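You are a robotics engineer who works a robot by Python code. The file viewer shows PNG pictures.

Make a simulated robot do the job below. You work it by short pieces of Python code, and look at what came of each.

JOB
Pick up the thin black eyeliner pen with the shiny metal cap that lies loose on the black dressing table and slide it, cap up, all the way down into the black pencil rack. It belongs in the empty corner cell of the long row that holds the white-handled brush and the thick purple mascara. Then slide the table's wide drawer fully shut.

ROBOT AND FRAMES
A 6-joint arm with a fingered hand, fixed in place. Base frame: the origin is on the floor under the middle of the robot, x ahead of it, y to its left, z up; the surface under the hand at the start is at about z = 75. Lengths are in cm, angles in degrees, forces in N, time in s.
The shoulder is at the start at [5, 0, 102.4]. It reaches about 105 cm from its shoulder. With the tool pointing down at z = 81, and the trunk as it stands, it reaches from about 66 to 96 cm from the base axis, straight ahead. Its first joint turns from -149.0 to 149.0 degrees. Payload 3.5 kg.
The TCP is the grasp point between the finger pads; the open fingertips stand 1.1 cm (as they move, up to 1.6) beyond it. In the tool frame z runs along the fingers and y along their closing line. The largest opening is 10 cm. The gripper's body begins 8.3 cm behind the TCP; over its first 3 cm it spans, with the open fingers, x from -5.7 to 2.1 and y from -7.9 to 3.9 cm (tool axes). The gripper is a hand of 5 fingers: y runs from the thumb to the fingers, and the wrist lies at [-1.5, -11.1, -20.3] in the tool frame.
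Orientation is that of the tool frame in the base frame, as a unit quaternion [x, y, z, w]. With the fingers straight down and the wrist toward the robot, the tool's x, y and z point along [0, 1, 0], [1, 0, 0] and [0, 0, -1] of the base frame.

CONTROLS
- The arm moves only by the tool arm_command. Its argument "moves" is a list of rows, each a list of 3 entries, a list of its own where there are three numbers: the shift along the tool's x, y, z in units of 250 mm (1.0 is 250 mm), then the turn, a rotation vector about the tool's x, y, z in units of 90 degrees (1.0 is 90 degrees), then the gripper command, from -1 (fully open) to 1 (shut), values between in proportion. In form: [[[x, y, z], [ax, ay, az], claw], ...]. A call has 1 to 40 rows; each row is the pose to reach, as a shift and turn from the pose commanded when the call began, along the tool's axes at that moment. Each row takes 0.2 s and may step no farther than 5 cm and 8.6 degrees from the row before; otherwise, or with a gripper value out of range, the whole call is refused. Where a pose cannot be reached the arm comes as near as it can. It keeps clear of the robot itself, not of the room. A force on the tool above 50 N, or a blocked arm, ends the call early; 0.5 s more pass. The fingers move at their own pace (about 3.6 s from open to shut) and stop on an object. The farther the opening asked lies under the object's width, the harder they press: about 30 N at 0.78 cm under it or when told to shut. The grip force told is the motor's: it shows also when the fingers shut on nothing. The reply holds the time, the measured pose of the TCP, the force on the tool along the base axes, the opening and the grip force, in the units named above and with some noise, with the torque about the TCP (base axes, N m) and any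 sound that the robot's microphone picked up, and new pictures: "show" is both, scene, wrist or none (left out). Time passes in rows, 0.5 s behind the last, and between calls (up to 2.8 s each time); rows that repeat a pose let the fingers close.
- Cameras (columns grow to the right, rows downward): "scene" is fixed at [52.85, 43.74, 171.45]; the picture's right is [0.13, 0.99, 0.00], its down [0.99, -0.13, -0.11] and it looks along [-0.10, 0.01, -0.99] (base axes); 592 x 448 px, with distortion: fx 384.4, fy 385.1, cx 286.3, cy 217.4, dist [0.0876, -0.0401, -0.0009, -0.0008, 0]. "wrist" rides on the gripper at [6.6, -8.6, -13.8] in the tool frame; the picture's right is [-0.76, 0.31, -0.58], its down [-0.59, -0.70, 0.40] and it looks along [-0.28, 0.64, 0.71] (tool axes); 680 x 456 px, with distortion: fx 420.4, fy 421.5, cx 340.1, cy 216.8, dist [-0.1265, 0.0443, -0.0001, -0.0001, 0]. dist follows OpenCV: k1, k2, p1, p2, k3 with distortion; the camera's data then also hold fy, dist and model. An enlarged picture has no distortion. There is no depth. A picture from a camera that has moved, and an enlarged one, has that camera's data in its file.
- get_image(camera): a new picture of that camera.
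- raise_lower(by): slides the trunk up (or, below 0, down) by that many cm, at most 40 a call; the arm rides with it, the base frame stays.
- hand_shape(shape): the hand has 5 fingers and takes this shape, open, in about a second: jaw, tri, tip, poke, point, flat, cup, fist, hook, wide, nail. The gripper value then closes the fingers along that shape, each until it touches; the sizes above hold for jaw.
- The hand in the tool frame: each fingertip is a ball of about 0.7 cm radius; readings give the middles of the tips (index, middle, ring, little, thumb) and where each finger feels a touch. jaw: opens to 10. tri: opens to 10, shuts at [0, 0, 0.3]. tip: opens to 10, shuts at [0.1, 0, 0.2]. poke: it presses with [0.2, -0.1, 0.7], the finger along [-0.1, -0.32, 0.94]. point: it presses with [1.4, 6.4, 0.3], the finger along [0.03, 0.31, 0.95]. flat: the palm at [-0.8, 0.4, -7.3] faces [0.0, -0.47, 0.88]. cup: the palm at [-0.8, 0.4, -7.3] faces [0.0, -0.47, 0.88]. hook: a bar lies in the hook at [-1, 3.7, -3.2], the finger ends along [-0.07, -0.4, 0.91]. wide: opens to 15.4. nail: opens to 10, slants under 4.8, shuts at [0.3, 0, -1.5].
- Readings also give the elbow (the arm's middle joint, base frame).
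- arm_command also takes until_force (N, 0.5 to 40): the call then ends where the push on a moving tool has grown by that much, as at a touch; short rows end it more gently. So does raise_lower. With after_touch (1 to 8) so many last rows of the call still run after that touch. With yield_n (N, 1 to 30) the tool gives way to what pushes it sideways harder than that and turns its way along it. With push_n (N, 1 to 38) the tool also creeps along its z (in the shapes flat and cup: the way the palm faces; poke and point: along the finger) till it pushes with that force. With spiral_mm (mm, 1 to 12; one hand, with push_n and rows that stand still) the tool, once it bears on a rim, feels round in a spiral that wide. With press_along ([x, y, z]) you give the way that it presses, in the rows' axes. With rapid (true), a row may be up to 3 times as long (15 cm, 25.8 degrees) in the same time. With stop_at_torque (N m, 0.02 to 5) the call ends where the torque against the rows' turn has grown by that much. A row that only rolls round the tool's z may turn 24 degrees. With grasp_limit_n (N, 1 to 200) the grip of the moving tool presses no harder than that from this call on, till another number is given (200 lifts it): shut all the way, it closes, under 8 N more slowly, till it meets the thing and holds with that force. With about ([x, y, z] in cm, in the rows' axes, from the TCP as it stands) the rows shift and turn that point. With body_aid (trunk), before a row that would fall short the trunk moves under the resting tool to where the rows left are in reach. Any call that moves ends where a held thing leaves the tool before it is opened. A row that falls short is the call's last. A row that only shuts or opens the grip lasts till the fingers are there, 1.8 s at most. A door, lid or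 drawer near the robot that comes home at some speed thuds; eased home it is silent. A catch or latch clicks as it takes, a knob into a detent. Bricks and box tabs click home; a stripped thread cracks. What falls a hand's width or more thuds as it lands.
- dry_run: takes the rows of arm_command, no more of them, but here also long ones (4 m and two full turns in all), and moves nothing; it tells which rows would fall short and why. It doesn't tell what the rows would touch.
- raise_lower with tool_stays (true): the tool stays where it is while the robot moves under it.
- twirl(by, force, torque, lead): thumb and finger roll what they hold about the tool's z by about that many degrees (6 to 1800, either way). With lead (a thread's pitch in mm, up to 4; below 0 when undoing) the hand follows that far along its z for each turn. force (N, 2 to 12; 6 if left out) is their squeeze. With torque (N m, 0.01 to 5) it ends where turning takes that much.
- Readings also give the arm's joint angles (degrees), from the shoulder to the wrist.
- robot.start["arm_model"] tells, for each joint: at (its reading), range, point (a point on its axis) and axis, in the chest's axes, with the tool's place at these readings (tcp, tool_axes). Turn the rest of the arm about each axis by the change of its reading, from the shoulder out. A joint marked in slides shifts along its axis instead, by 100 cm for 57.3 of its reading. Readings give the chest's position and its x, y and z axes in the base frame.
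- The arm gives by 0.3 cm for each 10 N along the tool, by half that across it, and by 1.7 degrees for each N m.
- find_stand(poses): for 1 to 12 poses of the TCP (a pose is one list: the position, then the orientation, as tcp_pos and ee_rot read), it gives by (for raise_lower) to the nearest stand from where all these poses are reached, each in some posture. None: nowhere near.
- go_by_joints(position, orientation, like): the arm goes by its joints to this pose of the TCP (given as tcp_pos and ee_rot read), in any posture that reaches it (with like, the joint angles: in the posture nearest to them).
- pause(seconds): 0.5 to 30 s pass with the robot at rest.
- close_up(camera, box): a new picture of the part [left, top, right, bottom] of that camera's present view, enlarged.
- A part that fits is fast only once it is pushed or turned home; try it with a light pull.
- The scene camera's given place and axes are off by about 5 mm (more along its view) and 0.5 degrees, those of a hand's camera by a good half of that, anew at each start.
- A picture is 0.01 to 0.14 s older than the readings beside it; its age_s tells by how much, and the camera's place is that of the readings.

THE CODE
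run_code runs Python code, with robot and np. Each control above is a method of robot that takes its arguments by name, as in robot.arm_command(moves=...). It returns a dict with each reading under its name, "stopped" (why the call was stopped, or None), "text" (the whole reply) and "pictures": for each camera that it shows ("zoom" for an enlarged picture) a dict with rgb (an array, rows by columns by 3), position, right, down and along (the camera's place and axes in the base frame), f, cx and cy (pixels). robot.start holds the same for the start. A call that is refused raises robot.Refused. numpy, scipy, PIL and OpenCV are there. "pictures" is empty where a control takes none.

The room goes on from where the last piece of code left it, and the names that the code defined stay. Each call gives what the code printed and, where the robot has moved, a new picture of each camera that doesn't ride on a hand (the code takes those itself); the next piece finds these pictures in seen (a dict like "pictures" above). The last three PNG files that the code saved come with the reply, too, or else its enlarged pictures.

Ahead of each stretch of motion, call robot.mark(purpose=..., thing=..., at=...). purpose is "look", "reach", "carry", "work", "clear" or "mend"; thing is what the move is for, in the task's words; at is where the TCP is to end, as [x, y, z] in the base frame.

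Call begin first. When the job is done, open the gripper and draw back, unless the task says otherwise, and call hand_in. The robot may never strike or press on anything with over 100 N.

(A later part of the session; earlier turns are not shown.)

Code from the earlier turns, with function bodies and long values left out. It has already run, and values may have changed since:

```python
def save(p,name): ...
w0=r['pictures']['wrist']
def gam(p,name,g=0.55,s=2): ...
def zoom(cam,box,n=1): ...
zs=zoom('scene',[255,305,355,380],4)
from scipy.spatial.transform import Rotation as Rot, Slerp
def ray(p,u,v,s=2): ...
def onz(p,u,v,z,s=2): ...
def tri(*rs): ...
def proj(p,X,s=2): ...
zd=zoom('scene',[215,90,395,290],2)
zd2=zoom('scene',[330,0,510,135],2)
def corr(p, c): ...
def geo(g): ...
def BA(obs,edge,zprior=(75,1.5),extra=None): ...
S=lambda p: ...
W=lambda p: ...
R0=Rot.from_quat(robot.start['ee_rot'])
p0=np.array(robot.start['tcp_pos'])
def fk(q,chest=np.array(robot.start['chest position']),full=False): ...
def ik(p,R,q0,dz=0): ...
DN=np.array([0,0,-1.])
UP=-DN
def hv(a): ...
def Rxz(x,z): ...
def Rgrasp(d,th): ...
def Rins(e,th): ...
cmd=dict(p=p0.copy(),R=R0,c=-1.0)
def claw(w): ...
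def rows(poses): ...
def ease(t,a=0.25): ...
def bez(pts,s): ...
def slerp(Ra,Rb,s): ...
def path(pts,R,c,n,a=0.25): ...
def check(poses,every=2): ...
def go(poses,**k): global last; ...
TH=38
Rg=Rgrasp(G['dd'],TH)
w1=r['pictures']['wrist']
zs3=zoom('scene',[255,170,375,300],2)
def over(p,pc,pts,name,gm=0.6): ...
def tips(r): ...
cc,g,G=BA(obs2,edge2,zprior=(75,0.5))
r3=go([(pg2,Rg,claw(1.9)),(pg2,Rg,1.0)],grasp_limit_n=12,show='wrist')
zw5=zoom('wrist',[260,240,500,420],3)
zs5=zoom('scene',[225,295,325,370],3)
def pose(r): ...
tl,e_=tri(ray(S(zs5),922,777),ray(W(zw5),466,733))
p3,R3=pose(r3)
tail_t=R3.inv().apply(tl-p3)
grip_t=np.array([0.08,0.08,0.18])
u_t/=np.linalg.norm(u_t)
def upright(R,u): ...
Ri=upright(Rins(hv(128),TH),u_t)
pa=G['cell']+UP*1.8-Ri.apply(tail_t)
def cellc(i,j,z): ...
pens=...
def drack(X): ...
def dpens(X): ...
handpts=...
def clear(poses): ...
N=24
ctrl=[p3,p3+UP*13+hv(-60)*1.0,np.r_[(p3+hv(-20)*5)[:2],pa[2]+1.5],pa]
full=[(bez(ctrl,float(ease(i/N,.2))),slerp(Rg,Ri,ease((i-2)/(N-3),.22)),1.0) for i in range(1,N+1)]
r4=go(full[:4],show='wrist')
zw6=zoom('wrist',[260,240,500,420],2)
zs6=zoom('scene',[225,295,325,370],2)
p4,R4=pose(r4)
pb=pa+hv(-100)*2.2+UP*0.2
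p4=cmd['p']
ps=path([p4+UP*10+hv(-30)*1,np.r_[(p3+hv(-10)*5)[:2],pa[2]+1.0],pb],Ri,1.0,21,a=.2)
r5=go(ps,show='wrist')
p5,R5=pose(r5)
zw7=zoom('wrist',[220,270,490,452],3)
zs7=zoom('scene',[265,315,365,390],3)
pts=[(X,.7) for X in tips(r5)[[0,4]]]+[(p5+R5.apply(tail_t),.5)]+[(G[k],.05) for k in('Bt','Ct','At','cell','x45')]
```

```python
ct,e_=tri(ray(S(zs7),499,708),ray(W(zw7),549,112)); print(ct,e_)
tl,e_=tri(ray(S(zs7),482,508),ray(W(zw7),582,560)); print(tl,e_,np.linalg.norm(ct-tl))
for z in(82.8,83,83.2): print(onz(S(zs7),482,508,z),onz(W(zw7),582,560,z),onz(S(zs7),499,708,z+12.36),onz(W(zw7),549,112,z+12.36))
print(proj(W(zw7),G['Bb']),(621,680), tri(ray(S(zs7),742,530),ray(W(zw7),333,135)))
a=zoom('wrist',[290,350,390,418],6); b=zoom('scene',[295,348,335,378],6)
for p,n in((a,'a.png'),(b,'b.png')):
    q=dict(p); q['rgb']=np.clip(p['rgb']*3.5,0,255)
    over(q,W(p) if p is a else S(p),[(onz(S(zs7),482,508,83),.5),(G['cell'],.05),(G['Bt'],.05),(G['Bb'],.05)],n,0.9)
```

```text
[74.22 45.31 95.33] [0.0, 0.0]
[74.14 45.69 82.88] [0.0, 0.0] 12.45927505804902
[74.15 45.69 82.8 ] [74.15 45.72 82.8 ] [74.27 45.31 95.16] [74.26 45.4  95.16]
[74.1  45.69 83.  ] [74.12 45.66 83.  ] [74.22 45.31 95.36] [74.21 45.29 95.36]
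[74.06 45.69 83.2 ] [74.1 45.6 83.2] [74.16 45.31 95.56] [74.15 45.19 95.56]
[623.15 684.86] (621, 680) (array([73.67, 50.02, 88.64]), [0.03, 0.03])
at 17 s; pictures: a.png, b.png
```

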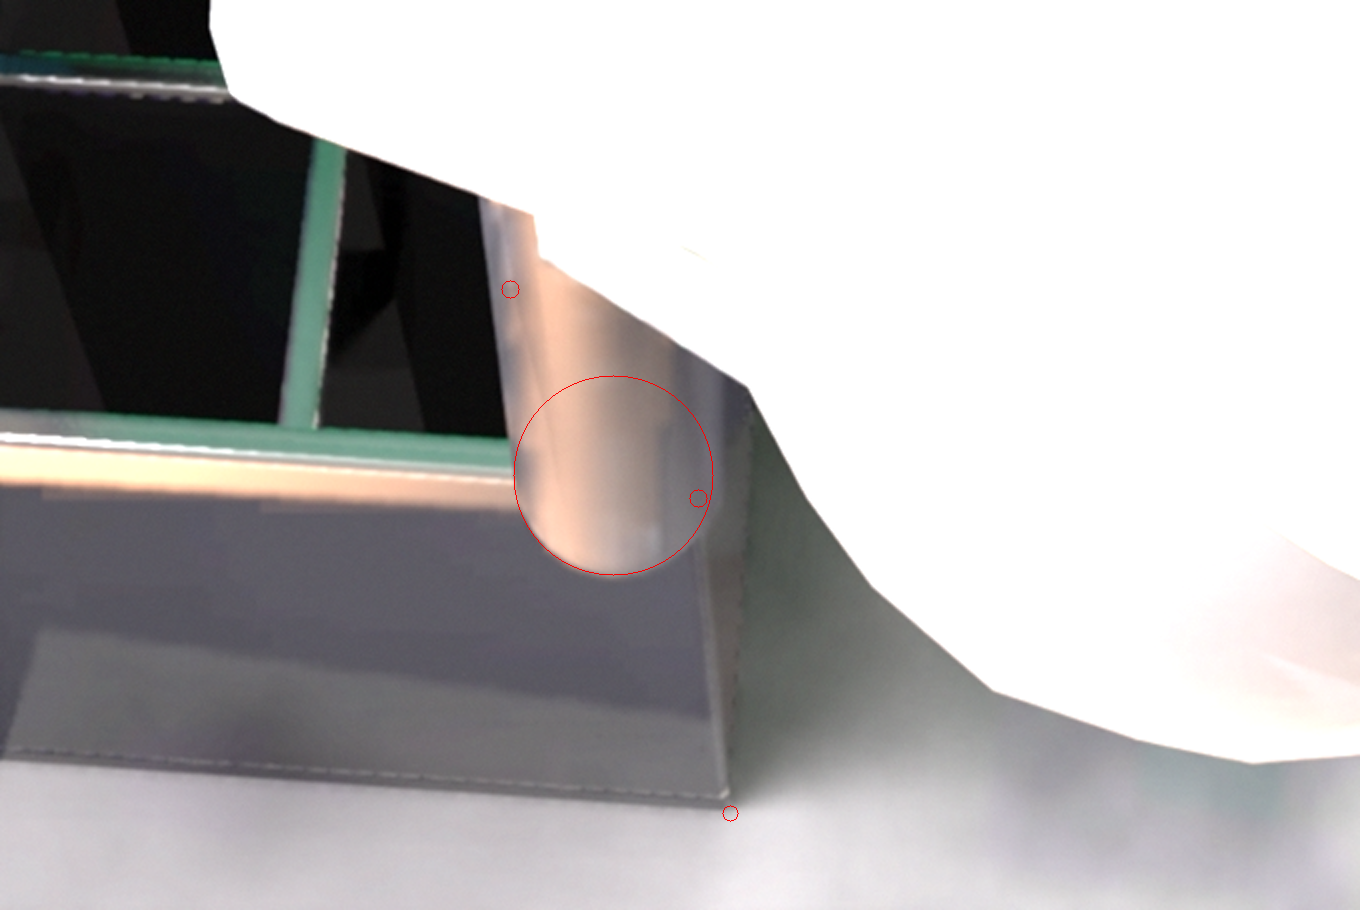

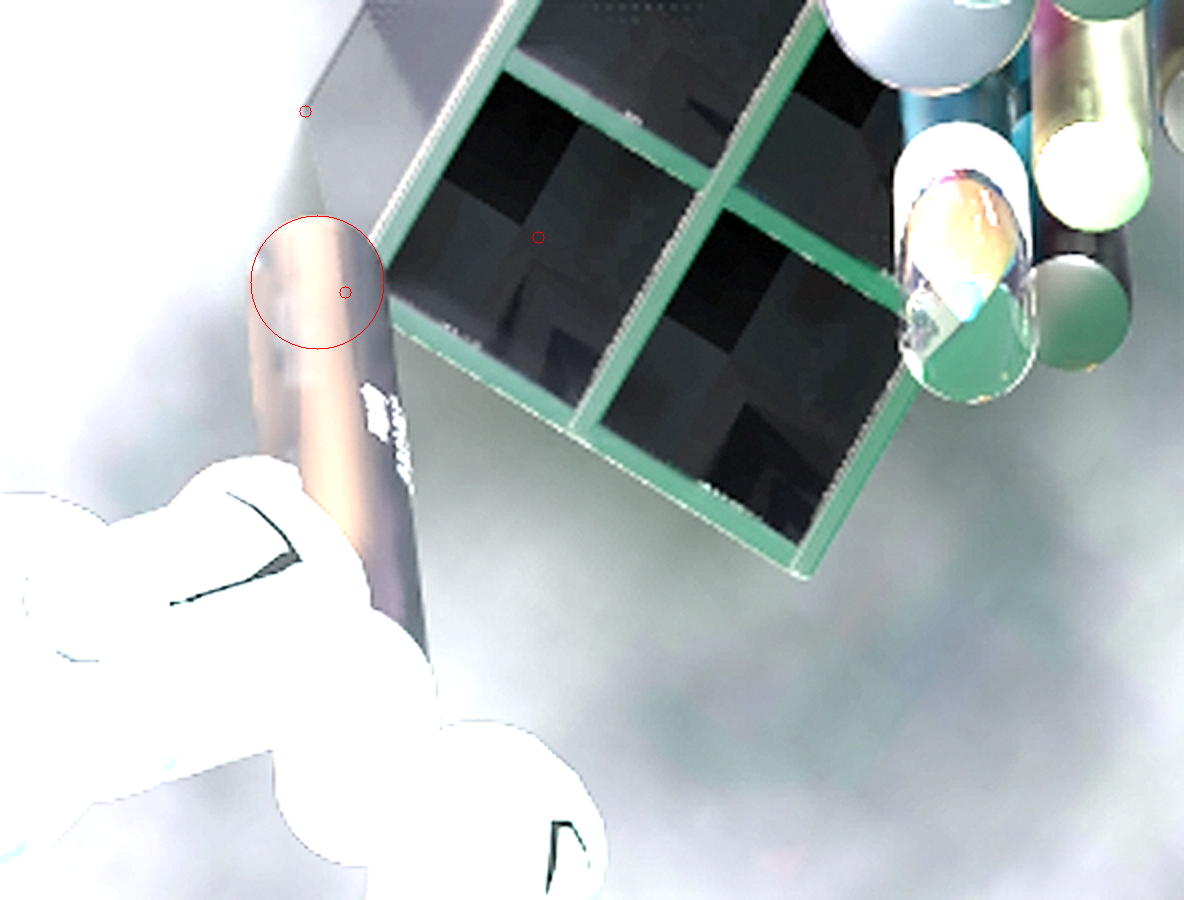

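```python
tl=np.array([74.12,45.69,82.93]); tail_t=Ri.inv().apply(tl-cmd['p']); off=cmd['p']-tl
C=G['cell']+[0,0.05,0]
def at(z): return np.r_[C[:2],z]+off
ps=[(cmd['p']+np.r_[(C-tl)[:2]*s,-dz],Ri,1.0) for s,dz in((.25,.05),(.6,.25),(.87,.6),(1,1.1))]+[(at(z),Ri,1.0) for z in(81,80,79,78,77,76.2,75.8,75.5,75.3,75.15,75.0)]
clear(ps[3::2])
robot.mark(purpose='carry',thing='thin black eyeliner pen',at=at(75.2).round(1).tolist())
r6=go(ps,until_force=2.5,show='wrist')
p6,R6=pose(r6); print('tail',p6+R6.apply(tail_t))
zw8=zoom('wrist',[200,250,490,452],3); zs8=zoom('scene',[265,315,365,390],3)
pts=[(p6+R6.apply(tail_t),.5)]+[(G[k],.05) for k in('Bt','Ct','At','cell','x45')]
over(zw8,W(zw8),pts,'a.png',.5); over(zs8,S(zs8),pts,'b.png',.5)
```

```text
[74.5  46.88 93.59] tail [74.48 47.48 81.83] rack 0.3 pens 1.8 hand 2.8
[74.5  46.88 91.76] tail [74.48 47.48 80.  ] rack -0.5 pens 1.9 hand 1.7
[74.5  46.88 89.76] tail [74.48 47.48 78.  ] rack -0.5 pens 2.0 hand 1.7
[74.5  46.88 87.96] tail [74.48 47.48 76.2 ] rack -0.5 pens 2.0 hand 1.3
[74.5  46.88 87.26] tail [74.48 47.48 75.5 ] rack -0.5 pens 2.1 hand 1.5
[74.5  46.88 86.91] tail [74.48 47.48 75.15] rack -0.5 pens 2.2 hand 1.6
time_s: 22.0
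tcp_pos: [74.51, 46.89, 86.99]
ee_rot: [0.422, 0.844, 0.123, -0.306]
force: [-0.3, -0.3, 1.7]
ft_torque: [0.0, 0.04, 0.02]
width: 0.66
gripper_force: 6.9
shape: tip
fingertips: [[0.25, 1.08, 0.26], [-0.81, -1.55, -4.91], [-2.23, -1.86, -5.6], [-3.16, -1.73, -6.12], [0.14, -1.01, 0.16]]
touch: [[0.15, 0.6, 0.15], -, -, -, [0.09, -0.45, 0.24]]
joint angles: [-22.9, 90.2, 0.0, 15.9, 43.6, -65.1, -10.8]
elbow: [65.72, 25.44, 102.57]
joints allow a turn about the tool's z of: [70.0, -40.0]
trunk travel left (down, up): [-51.9, 19.1]
chest position: [0.17, 0.17, 102.51]
chest axes: [[1.0, 0.0, -0.0009], [0.0, 1.0, -0.0014], [0.0009, 0.0014, 1.0]]
stopped in row 15: the force on the tool changed by as much as was asked; the commanded pose now lies on the row's line, as far along as the tool got
STOPPED stopped in row 15: the force on the tool changed by as much as was asked; the commanded pose now lies on the row's line, as far along as the tool got
err [0.01 0.01 0.23] [ 0.34  0.06 -0.14]
tail [74.48 47.57 75.23]
at 22 s; pictures: scene, a.png, b.png
```

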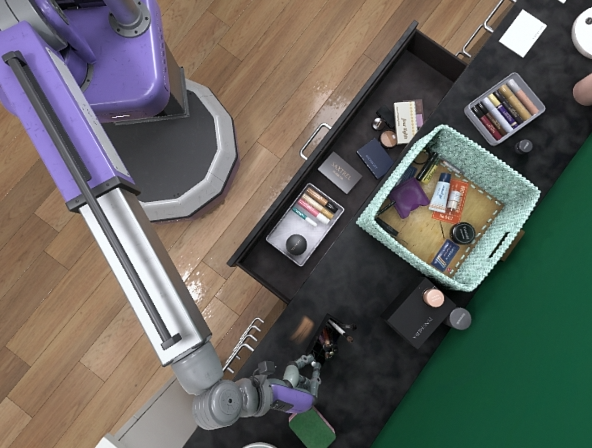

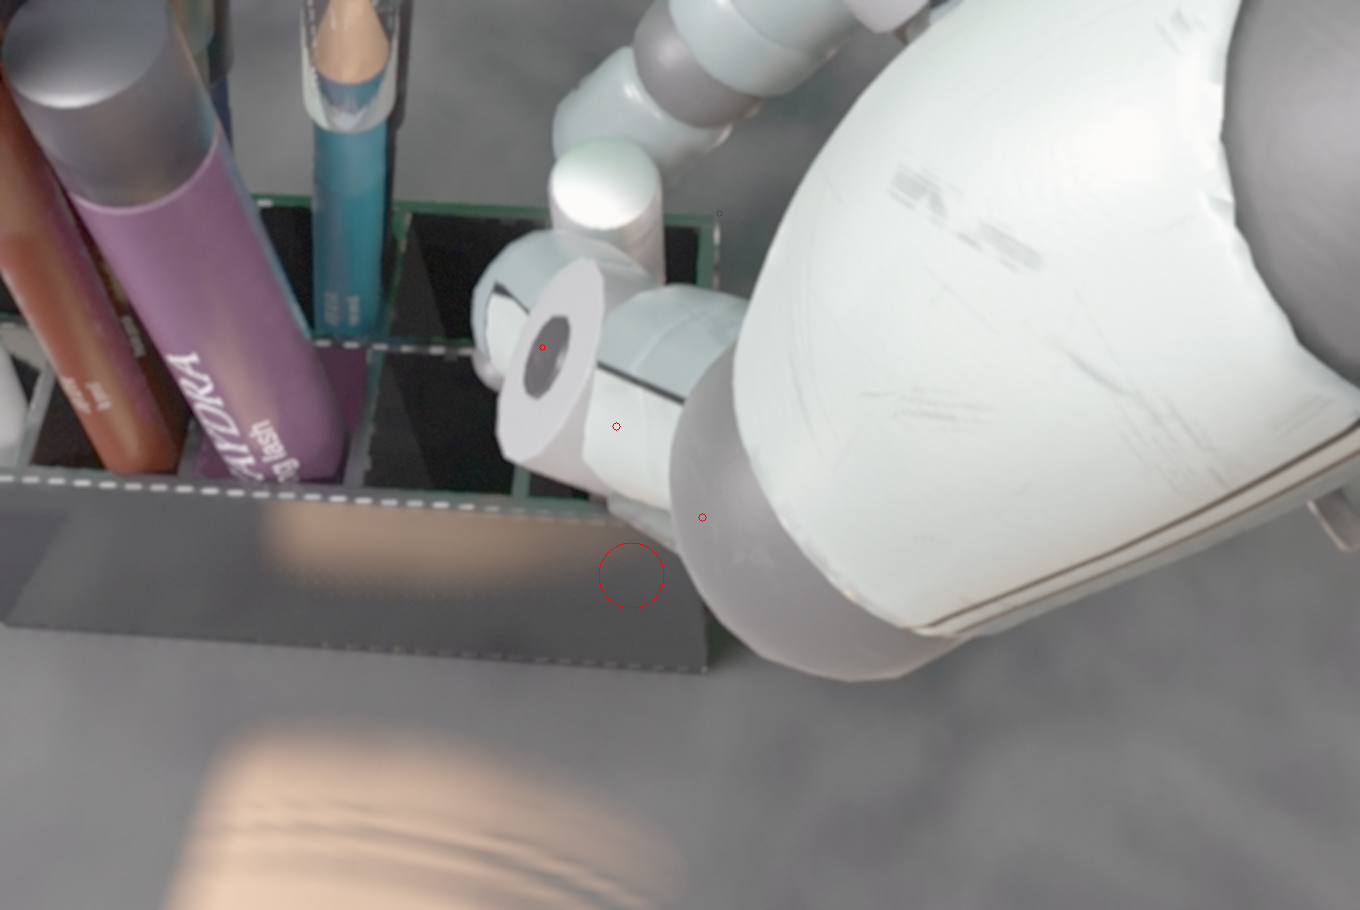

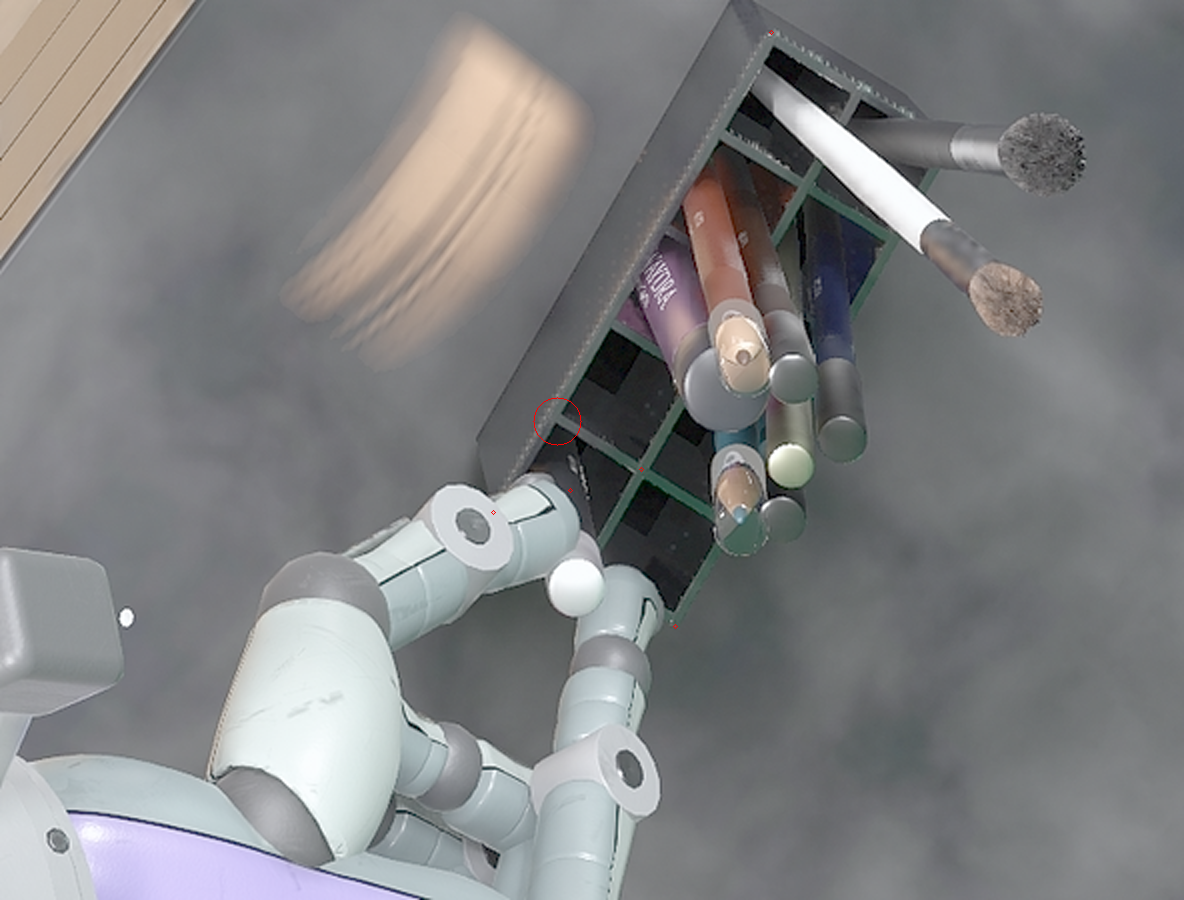

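```python
cmd['R']=Ri
n_=hv(g['ea']); t_=hv(g['ea']+90)
p6=cmd['p'].copy(); pc=p6+UP*6-n_*8-t_*1.0
robot.mark(purpose='clear',thing='thin black eyeliner pen',at=pc.round(1).tolist())
ps=[(p6,Ri,claw(3.2))]+path([p6+UP*6-t_*1.0,pc],Ri,claw(3.2),9,a=.3)
r7=go(ps,show='wrist'); w7=r7['pictures']['wrist']
zw9=zoom('wrist',[160,60,460,300],2); zs9=zoom('scene',[245,305,365,395],2)
pts=[(G[k],.05) for k in('Bt','Ct','At','cell','x45')]
over(zw9,W(zw9),pts,'a.png',.5); over(zs9,S(zs9),pts,'b.png',.5)
# hand geometry from earlier pictures
X,e_=tri(ray(S(zs5),258,155),ray(W(r3['pictures']['wrist']),938,300)); print('index MCP',R3.inv().apply(X-p3),e_)
```

```text
time_s: 25.4
tcp_pos: [69.72, 40.58, 92.83]
ee_rot: [0.423, 0.844, 0.123, -0.305]
force: [-0.3, 0.5, -0.4]
ft_torque: [0.0, -0.03, -0.01]
width: 3.52
gripper_force: 0.0
shape: tip
fingertips: [[0.0, 2.27, 0.35], [-0.76, -1.24, -3.19], [-2.35, -1.59, -4.0], [-3.24, -1.58, -4.96], [0.03, -2.44, 0.13]]
joint angles: [-19.7, 95.1, 0.0, 12.1, 43.4, -70.8, -9.7]
elbow: [60.38, 19.58, 107.76]
joints allow a turn about the tool's z of: [110.0, -50.0]
trunk travel left (down, up): [-51.9, 19.1]
chest position: [0.18, 0.17, 102.51]
chest axes: [[1.0, 0.0, -0.0009], [0.0, 1.0, -0.0013], [0.0009, 0.0013, 1.0]]
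err [ 0.13  0.08 -0.16] [ 0.26 -0.03 -0.25]
index MCP [ 1.    2.89 -7.57] [0.05, 0.05]
at 25 s; pictures: scene, a.png, b.png
```

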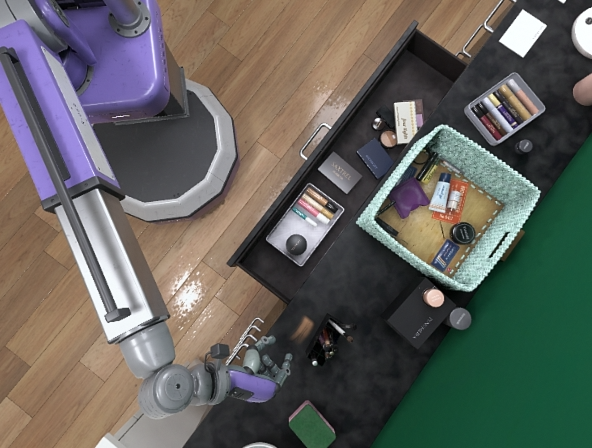

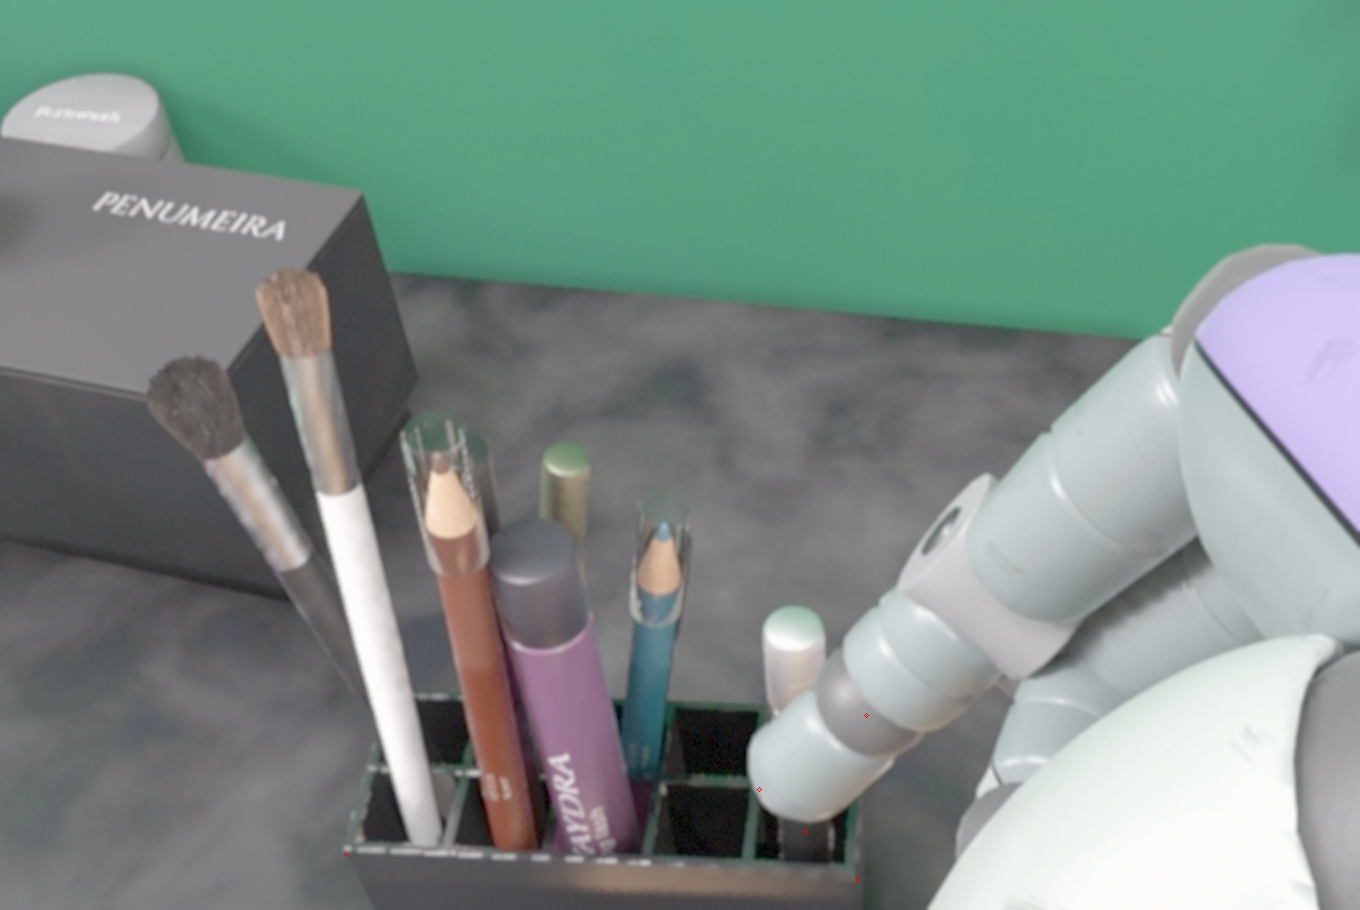

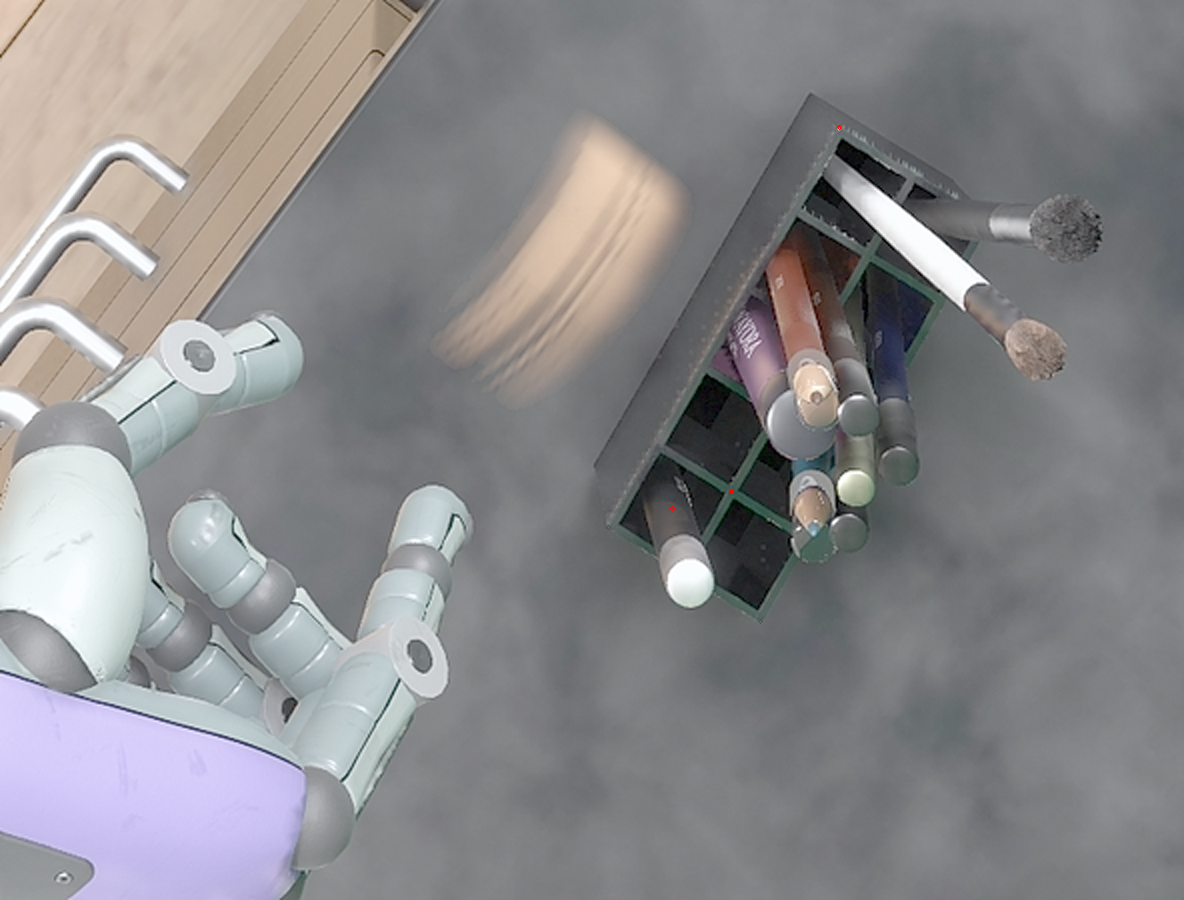

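```python
print('cap top',tri(ray(S(zs9),691,583),ray(W(zw9),794,626)))
def nt(X): return np.array([X@n_,X@t_,X[2]])
def XY(n,t,z): return n_*n+t_*t+UP*z
print('front',[nt(onz(S(zd),*uv,72.2)) for uv in[(238,782),(835,2)]],nt(onz(S(zd2),555,139,72.2)))
for z in (65.5,66.7,68): print('handle',[nt(onz(S(zd),*uv,z)) for uv in[(582,262),(660,165),(597,308),(708,170)]])
print('side handle',nt(G['h1']),nt(G['h2']))
def onplane(p,uv,ax,val):
    o,d=ray(p,*uv); return nt(o+d*(val-o@ax)/(d@ax))
print('side fronts',[onplane(W(w1),uv,n_,75.6) for uv in[(490,457),(215,390),(230,908),(3,620)]])
print('drawer side',[onplane(W(w1),uv,t_,-14.7) for uv in[(515,395),(440,10),(300,400),(130,2)]])
print('basket corner',nt(onz(S(zs3),880,362,88)))
gam(w7,'a.png',.6)
def Rpush(th,yaw=0):
    n=hv(g['ea']+yaw); c,s=np.cos(np.radians(th)),np.sin(np.radians(th)); return Rxz(hv(g['ea']+yaw+90),n*c+DN*s)
face=np.array([-1.5,2.8,-5.0])
for th in(50,56,62):
  for dz in(0,5):
    Rp=Rpush(th)
    print(th,dz,[ik(XY(n,25,66.7)-Rp.apply(face),Rp,[-70,60,0,2,60,-50,-40],dz).round(0) for n in(49.5,60,72)])
Rp=Rpush(58)
print(robot.find_stand(poses=[np.r_[XY(n,25,66.7)-Rp.apply(face),Rp.as_quat()].tolist() for n in(49.5,60,72)])['text'])
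```

```text
cap top (array([74.43, 47.37, 87.75]), [0.0, 0.0])
front [array([ 56.88, -16.27,  72.2 ]), array([56.55, 41.16, 72.2 ])] [56.89 65.45 72.2 ]
handle [array([53.2 , 21.21, 65.5 ]), array([53.32, 29.14, 65.5 ]), array([55.7 , 19.43, 65.5 ]), array([55.9, 30.7, 65.5])]
handle [array([53.37, 20.89, 66.7 ]), array([53.5 , 28.73, 66.7 ]), array([55.85, 19.14, 66.7 ]), array([56.05, 30.28, 66.7 ])]
handle [array([53.56, 20.55, 68.  ]), array([53.68, 28.29, 68.  ]), array([56.  , 18.82, 68.  ]), array([56.2 , 29.82, 68.  ])]
side handle [ 75.68 -30.06  66.76] [ 75.72 -30.19  53.84]
side fronts [array([ 75.6 , -17.54,  72.3 ]), array([ 75.6 , -17.61,  61.54]), array([ 75.6 , -31.08,  72.53]), array([ 75.6 , -27.21,  61.56])]
drawer side [array([ 75.74, -14.7 ,  71.79]), array([ 63.23, -14.7 ,  71.95]), array([ 78.8, -14.7,  61.8]), array([ 63.56, -14.7 ,  62.21])]
basket corner [75.57  9.33 88.  ]
50 0 [array([-94.,  49.,   0.,   2.,  71.,  50., -47.]), array([-84.,  54.,   0.,   5.,  67.,  41., -50.]), array([-76.,  59.,   0.,  10.,  65.,  33., -53.])]
50 5 [array([-94.,  45.,   0.,   3.,  68.,  52., -42.]), array([-84.,  50.,   0.,   7.,  63.,  43., -45.]), array([-76.,  56.,   0.,  11.,  60.,  35., -48.])]
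56 0 [array([-93.,  51.,   0.,   1.,  79.,  46., -54.]), array([-83.,  56.,   0.,   4.,  76.,  37., -59.]), array([-76.,  61.,   0.,   9.,  78.,  30., -65.])]
56 5 [array([-93.,  47.,   0.,   3.,  75.,  47., -48.]), array([-83.,  52.,   0.,   6.,  71.,  38., -52.]), array([-76.,  57.,   0.,  11.,  71.,  31., -58.])]
62 0 [array([-92.,  53.,   0.,   0.,  88.,  42., -63.]), array([-83.,  58.,   0.,   4.,  88.,  34., -70.]), array([-76.,  63.,   0.,   9.,  93.,  27., -79.])]
62 5 [array([-92.,  49.,   0.,   2.,  83.,  42., -56.]), array([-83.,  54.,   0.,   6.,  82.,  34., -62.]), array([-76.,  59.,   0.,  10.,  85.,  27., -71.])]
by: None
at 25 s; pictures: scene, a.png
```

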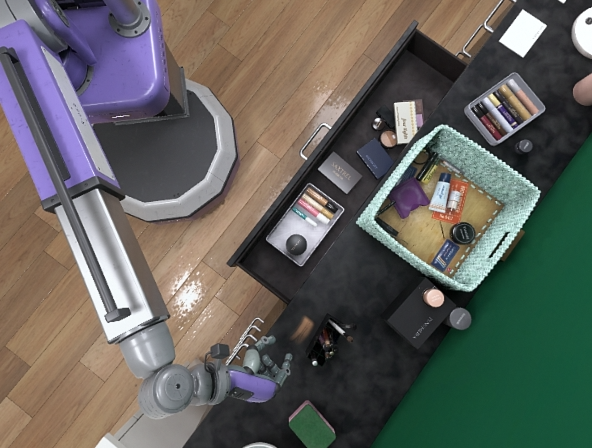

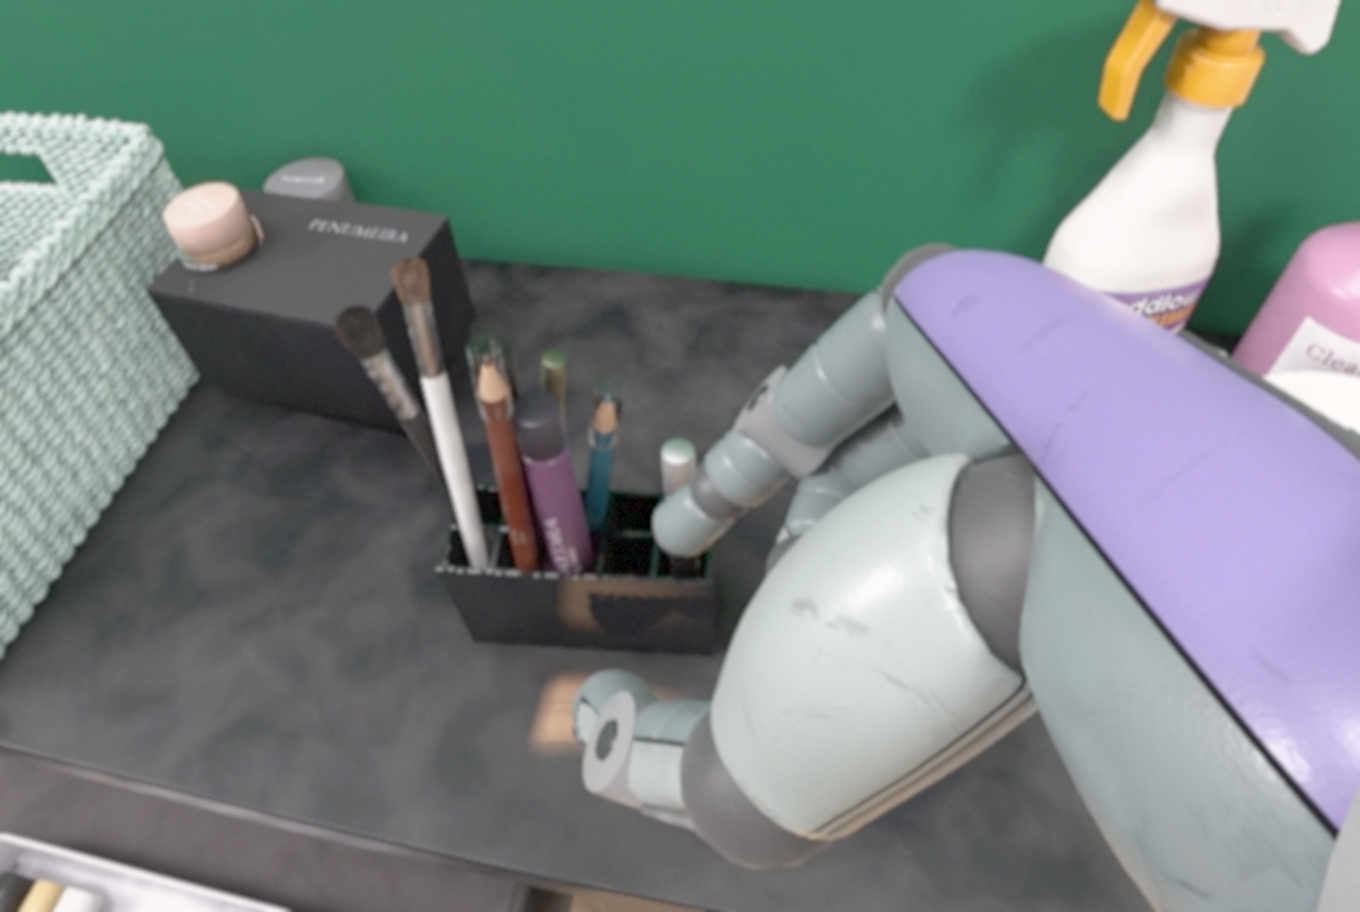

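```python
def fs(ps): return robot.find_stand(poses=[np.r_[p,R.as_quat()].tolist() for p,R in ps])['text']
Rp=Rpush(58)
for n in(49.5,53,60,72): print(n,fs([(XY(n,25,66.7)-Rp.apply(face),Rp)]))
print(robot.dry_run(moves=rows([(XY(52,20,85),Rp,0),(XY(49.5,25,66.7)-Rp.apply(face),Rp,0)]))['text'])
for t in(25,36):
 for th in(45,58,70):
  for yaw in(0,-15,-30):
    Rp=Rpush(th,yaw); n0=50 if t==25 else 53.5
    print(t,th,yaw,fs([(XY(n,t,66.7)-Rp.apply(face),Rp) for n in(n0,n0+10,n0+22)]),ik(XY(n0,t,66.7)-Rp.apply(face),Rp,[-90,55,0,2,-100,-50,120]).round(0))
```

```text
49.5 by: None
53 by: None
60 by: -10.0
72 by: 0.0
would fall short: row 1, 2 (row 1: joint 3 at its end (1 is at the shoulder); short by 28.8 cm and 29.0 degrees; no clear posture reaches the last pose from here; it does with the tool turned by [-21.0, 21.0, 0.0] degrees about the base axes; with body_aid the robot looks for a place from which the rows are in reach)
fingertips at the last pose, as now bent (base frame): [[17.7, 55.6, 61.9], [14.8, 51.6, 63.1], [15.4, 49.9, 63.6], [15.7, 49.0, 64.3], [14.8, 52.7, 59.6]]
25 45 0 by: None [ -93.   48.    0.    2. -115.  -54.  137.]
25 45 -15 by: None [-97.  51.   0.   4. -98. -67. 129.]
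25 45 -30 by: -20.0 [-99.  54.   0.   7. -87. -80. 125.]
25 58 0 by: None [-92.  52.   0.   1. -99. -44. 123.]
25 58 -15 by: None [-96.  55.   0.   3. -85. -59. 119.]
25 58 -30 by: -20.0 [-98.  58.   0.   5. -75. -73. 118.]
25 70 0 by: None [-91.  57.   0.   0. -77. -38. 103.]
25 70 -15 by: -50.0 [-94.  59.   0.   2. -69. -54. 106.]
25 70 -30 by: -20.0 [-96.  62.   0.   4. -63. -68. 110.]
36 45 0 by: -20.0 [ -99.   55.    0.    7. -106.  -56.  127.]
36 45 -15 by: None [-102.   57.    0.    9.  -93.  -70.  122.]
36 45 -30 by: None [-103.   60.    0.   12.  -84.  -84.  120.]
36 58 0 by: -20.0 [-98.  59.   0.   6. -89. -48. 114.]
36 58 -15 by: None [-101.   61.    0.    8.  -80.  -63.  113.]
36 58 -30 by: None [-102.   63.    0.   11.  -72.  -78.  114.]
36 70 0 by: -20.0 [-97.  63.   0.   5. -70. -44.  97.]
36 70 -15 by: -20.0 [-99.  64.   0.   7. -65. -60. 102.]
36 70 -30 by: None [-100.   66.    0.   10.  -61.  -73.  108.]
at 25 s; pictures: scene
```

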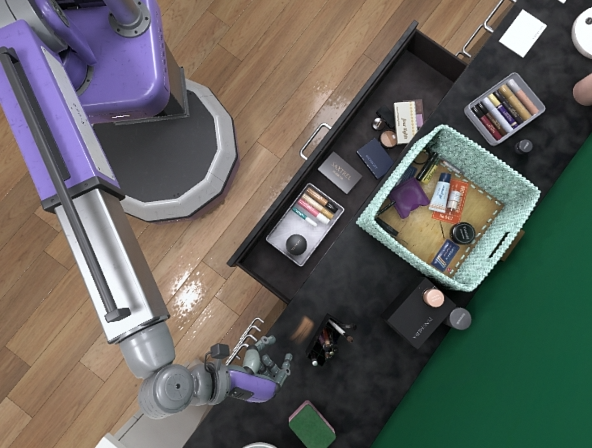

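```python
for j1 in(-60,-70,-80,-90,-95,-100):
    print(j1,[(j2,fs([fk([j1,j2,0,3,-60,-40,90])])[4:]) for j2 in(52,56,60,64,68,72,76,80)])
kn=np.array([-1.5,3.9,-7.0])
for t in(25,36):
 for th in(70,80,90,100,110):
  for yaw in(0,15):
    Rp=Rpush(th,yaw); n0=50.5 if t==25 else 54
    print(t,th,yaw,fs([(XY(n,t,66.7)-Rp.apply(kn),Rp) for n in(n0,n0+10,n0+21.5)]),[ik(XY(n,t,66.7)-Rp.apply(kn),Rp,[-90,55,0,2,-50,-50,60]).round(0) for n in(n0,n0+21.5)])
```

```text
-60 [(52, 'None'), (56, '-50.0'), (60, '-10.0'), (64, '0.0'), (68, '0.0'), (72, '0.0'), (76, '0.0'), (80, '0.0')]
-70 [(52, 'None'), (56, '-50.0'), (60, '-10.0'), (64, '0.0'), (68, '0.0'), (72, '0.0'), (76, '0.0'), (80, '0.0')]
-80 [(52, 'None'), (56, '-50.0'), (60, '-10.0'), (64, '0.0'), (68, '0.0'), (72, '0.0'), (76, '0.0'), (80, '0.0')]
-90 [(52, 'None'), (56, '-50.0'), (60, '0.0'), (64, '0.0'), (68, '0.0'), (72, '0.0'), (76, '0.0'), (80, '0.0')]
-95 [(52, 'None'), (56, '-50.0'), (60, '-10.0'), (64, '0.0'), (68, '0.0'), (72, '0.0'), (76, '0.0'), (80, '0.0')]
-100 [(52, 'None'), (56, 'None'), (60, 'None'), (64, 'None'), (68, 'None'), (72, 'None'), (76, 'None'), (80, 'None')]
25 70 0 by: None [array([-91.,  55.,   0.,   1., -80., -37., 106.]), array([-75.,  64.,   0.,   9., -68., -27.,  83.])]
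25 70 15 by: None [array([-85.,  53.,   0.,  -1., -94., -20., 109.]), array([-71.,  63.,   0.,   8., -53., -11.,  58.])]
25 80 0 by: None [array([-89.,  58.,   0.,   0., -59., -36.,  86.]), array([-74.,  67.,   0.,   9., -44., -31.,  60.])]
25 80 15 by: None [array([-84.,  57.,   0.,  -1., -55., -21.,  69.]), array([-70.,  66.,   0.,   8., -21., -21.,  26.])]
25 90 0 by: 0.0 [array([-87.,  62.,   0.,   0., -39., -40.,  67.]), array([-73.,  70.,   0.,  10., -27., -39.,  44.])]
25 90 15 by: -50.0 [array([-83.,  61.,   0.,  -1., -28., -29.,  43.]), array([-70.,  69.,   0.,   9., -11., -33.,  17.])]
25 100 0 by: 0.0 [array([-85.,  66.,   0.,   1., -23., -47.,  53.]), array([-72.,  72.,   0.,  10., -16., -49.,  35.])]
25 100 15 by: -50.0 [array([-81.,  65.,   0.,  -0., -14., -41.,  30.]), array([-70.,  72.,   0.,  10.,  -6., -45.,  12.])]
25 110 0 by: 0.0 [array([-83.,  69.,   0.,   1., -12., -56.,  43.]), array([-71.,  74.,   0.,  11.,  -9., -59.,  29.])]
25 110 15 by: 0.0 [array([-80.,  68.,   0.,   1.,  -7., -53.,  23.]), array([-69.,  74.,   0.,  11.,  -3., -58.,  10.])]
36 70 0 by: -20.0 [array([-97.,  61.,   0.,   6., -71., -44.,  99.]), array([-82.,  67.,   0.,  14., -65., -34.,  82.])]
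36 70 15 by: -10.0 [array([-92.,  59.,   0.,   4., -77., -27.,  94.]), array([-78.,  66.,   0.,  13., -56., -18.,  64.])]
36 80 0 by: -20.0 [array([-95.,  64.,   0.,   6., -54., -44.,  84.]), array([-81.,  69.,   0.,  14., -45., -37.,  64.])]
36 80 15 by: -20.0 [array([-91.,  63.,   0.,   4., -50., -30.,  68.]), array([-78.,  69.,   0.,  13., -30., -26.,  39.])]
36 90 0 by: -10.0 [array([-93.,  67.,   0.,   6., -38., -47.,  69.]), array([-80.,  72.,   0.,  14., -29., -44.,  51.])]
36 90 15 by: -10.0 [array([-90.,  66.,   0.,   4., -30., -37.,  49.]), array([-77.,  72.,   0.,  13., -17., -37.,  27.])]
36 100 0 by: -10.0 [array([-91.,  70.,   0.,   6., -24., -53.,  58.]), array([-79.,  74.,   0.,  15., -18., -53.,  42.])]
36 100 15 by: -10.0 [array([-89.,  69.,   0.,   5., -17., -46.,  38.]), array([-77.,  74.,   0.,  14., -10., -48.,  21.])]
36 110 0 by: -10.0 [array([-89.,  72.,   0.,   7., -13., -61.,  49.]), array([-78.,  76.,   0.,  16., -10., -62.,  36.])]
36 110 15 by: -10.0 [array([-87.,  72.,   0.,   6.,  -9., -57.,  31.]), array([-76.,  76.,   0.,  16.,  -5., -60.,  18.])]
at 25 s; pictures: scene
```

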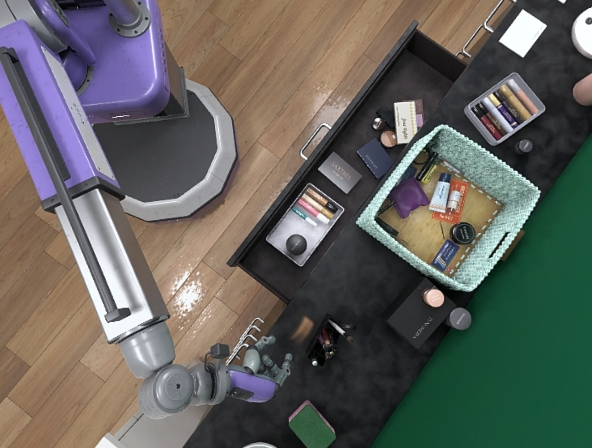

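```python
p7,R7=pose(r7)
X,e_=tri(ray(S(zs9),420,655),ray(W(zw9),940,528)); print('PIP w3.3',R7.inv().apply(X-p7),e_)
X,e_=tri(ray(S(zs9),312,818),ray(W(zw9),1250,330)); print('MCP',R7.inv().apply(X-p7),e_)
o,d=ray(W(w0),768,342); o=R0.inv().apply(o-p0); d=R0.inv().apply(d); print('PIP open',[o+d*(x-o[0])/d[0] for x in(1.3,1.6)])
for z in(40,45,50): print('stool',[nt(onz(W(w1),*uv,z)) for uv in[(195,160),(250,290),(295,395)]])
Rp=Rpush(108); ct_t=np.array([-1.3,4.8,-5.2])
ppre=XY(50.3,25.3,66.7)-Rp.apply(ct_t); print(nt(ppre))
hp=[([x,y,z],r) for x in(1,-4.3) for y,z,r in((2.9,-7.6,1.1),(4.3,-3.3,1.0),(3,0.3,.8))]+[([0,-3,.3],.9),([6.6,-8.8,-13.8],2.5),([-1.5,-11.1,-20.3],7)]
def dbox(X,lo,hi): l=nt(X); return np.linalg.norm(l-np.clip(l,lo,hi))
boxes={'drawer':([56.7,-16.5,61],[76,66,72.3]),'handle':([52.9,18.5,66],[57,31,67.3]),'basket':([73,7,75],[110,42,91]),'table':([75.3,-60,0],[120,100,75]),'rack':([82,-22,75],[92,-8,94])}
def clear2(ps):
    for p,R,c in ps: print(nt(p).round(1),{k:round(float(min(dbox(p+R.apply(h),*b)-r for h,r in hp)),1) for k,b in boxes.items()})
cmd['p']=p7.copy()
ps=path([XY(64,3,90),XY(46.5,29,84),ppre],Rp,claw(4.5),26); clear2(ps[1::2]); check(ps)
```

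```text
PIP w3.3 [ 1.36  3.05 -3.33] [0.03, 0.03]
MCP [ 1.33  2.84 -7.62] [0.1, 0.1]
PIP open [array([ 1.3 ,  5.  , -2.89]), array([ 1.6 ,  4.23, -3.51])]
stool [array([80.76,  3.04, 40.  ]), array([90.76,  2.78, 40.  ]), array([100.78,   2.44,  40.  ])]
stool [array([77.94, -0.99, 45.  ]), array([86.78, -1.22, 45.  ]), array([95.65, -1.51, 45.  ])]
stool [array([75.11, -5.01, 50.  ]), array([82.81, -5.22, 50.  ]), array([90.52, -5.47, 50.  ])]
[44.13 26.6  63.24]
[ 77.2 -19.9  92.7] {'drawer': 18.3, 'handle': 47.8, 'basket': 25.5, 'table': 13.9, 'rack': 0.7}
[ 75.2 -16.5  92.3] {'drawer': 16.7, 'handle': 44.3, 'basket': 22.1, 'table': 13.5, 'rack': 1.7}
[ 71.8 -10.8  91.4] {'drawer': 15.5, 'handle': 38.5, 'basket': 16.3, 'table': 12.8, 'rack': 4.8}
[67.4 -3.6 90. ] {'drawer': 14.3, 'handle': 31.4, 'basket': 9.3, 'table': 12.8, 'rack': 9.6}
[62.9  3.4 88.3] {'drawer': 12.7, 'handle': 25.0, 'basket': 6.0, 'table': 13.9, 'rack': 15.1}
[58.7  9.8 86.1] {'drawer': 10.7, 'handle': 19.7, 'basket': 8.5, 'table': 15.8, 'rack': 21.6}
[54.8 15.4 83.3] {'drawer': 8.1, 'handle': 14.8, 'basket': 12.4, 'table': 17.7, 'rack': 27.9}
[51.3 20.1 80. ] {'drawer': 5.7, 'handle': 10.3, 'basket': 15.8, 'table': 19.5, 'rack': 33.6}
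[48.3 23.7 75.9] {'drawer': 5.3, 'handle': 6.4, 'basket': 18.7, 'table': 21.2, 'rack': 38.2}
[46.  26.  71.2] {'drawer': 4.7, 'handle': 4.1, 'basket': 21.0, 'table': 23.2, 'rack': 41.5}
[44.8 26.7 67. ] {'drawer': 5.9, 'handle': 2.4, 'basket': 22.2, 'table': 24.4, 'rack': 43.1}
[44.3 26.7 64.2] {'drawer': 6.3, 'handle': 2.5, 'basket': 23.0, 'table': 24.9, 'rack': 43.7}
[44.1 26.6 63.2] {'drawer': 6.4, 'handle': 2.8, 'basket': 23.3, 'table': 25.0, 'rack': 43.9}
0 [69.4  40.66 92.8 ] q [-20.  95.   0.  12.  43. -71. -10.] cam [ 65.  33. 108.] wr [ 70.  24. 108.] 0.3 0.2
2 [66.85 41.32 92.52] q [-22.  95.   0.  11.  41. -70.  -9.] cam [ 63.  34. 108.] wr [ 67.  25. 109.] 1.7 0.8
4 [61.7  42.62 91.89] q [-25.  95.   0.   9.  38. -69.  -6.] cam [ 57.  36. 108.] wr [ 62.  27. 109.] 3.0 1.5
6 [54.04 44.45 90.76] q [-31.  96.   0.   6.  32. -67.  -2.] cam [ 50.  39. 107.] wr [ 54.  29. 108.] 4.3 2.1
8 [45.84 46.28 89.2 ] q [-39.  96.   0.   3.  25. -66.   4.] cam [ 41.  42. 105.] wr [ 46.  33. 108.] 4.2 2.2
10 [38.03 47.89 87.23] q [-47.  95.   0.   0.  17. -64.  11.] cam [ 33.  44. 104.] wr [ 38.  35. 107.] 4.1 2.2
12 [30.84 49.23 84.76] q [-56.  93.   0.  -1.  10. -62.  19.] cam [ 25.  47. 101.] wr [ 31.  38. 105.] 3.8 2.2
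14 [24.51 50.24 81.73] q [-65.  90.   0.  -2.   2. -61.  27.] cam [19. 48. 98.] wr [ 24.  40. 103.] 3.5 2.2
16 [19.24 50.86 78.05] q [-72.  86.   0.  -2.  -4. -61.  34.] cam [13. 50. 94.] wr [ 18.  43. 100.] 3.2 2.2
18 [15.28 51.06 73.66] q [-78.  81.   0.  -1.  -8. -60.  40.] cam [ 9. 51. 90.] wr [14. 44. 96.] 2.9 2.2
20 [12.98 50.82 68.96] q [-82.  76.   0.  -0. -11. -58.  43.] cam [ 6. 52. 85.] wr [11. 45. 91.] 2.4 1.9
22 [12.24 50.4  65.39] q [-83.  72.   0.   0. -13. -57.  44.] cam [ 5. 52. 81.] wr [10. 46. 88.] 1.6 1.2
24 [12.13 50.12 63.48] q [-84.  70.   0.   1. -14. -56.  45.] cam [ 5. 52. 79.] wr [10. 46. 86.] 0.7 0.5
25 [12.13 50.08 63.24] q [-84.  70.   0.   1. -14. -56.  45.] cam [ 5. 52. 79.] wr [10. 46. 86.] 0.2 0.2
would fall short: row 12, 13, 14, 15, 16, 17, 18, 19, 20, 21, 22, 23, 24, 25, 26 (row 12: joint 3 at its end (1 is at the shoulder); short by 3.6 cm and 2.0 degrees; another posture of the arm reaches the last pose; with body_aid the robot looks for a place from which the rows are in reach)
fingertips at the last pose, as now bent (base frame): [[13.4, 51.6, 62.3], [12.5, 49.4, 66.8], [13.5, 48.2, 67.8], [14.3, 47.8, 68.6], [10.3, 48.4, 64.0]]
at 25 s; pictures: scene
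```

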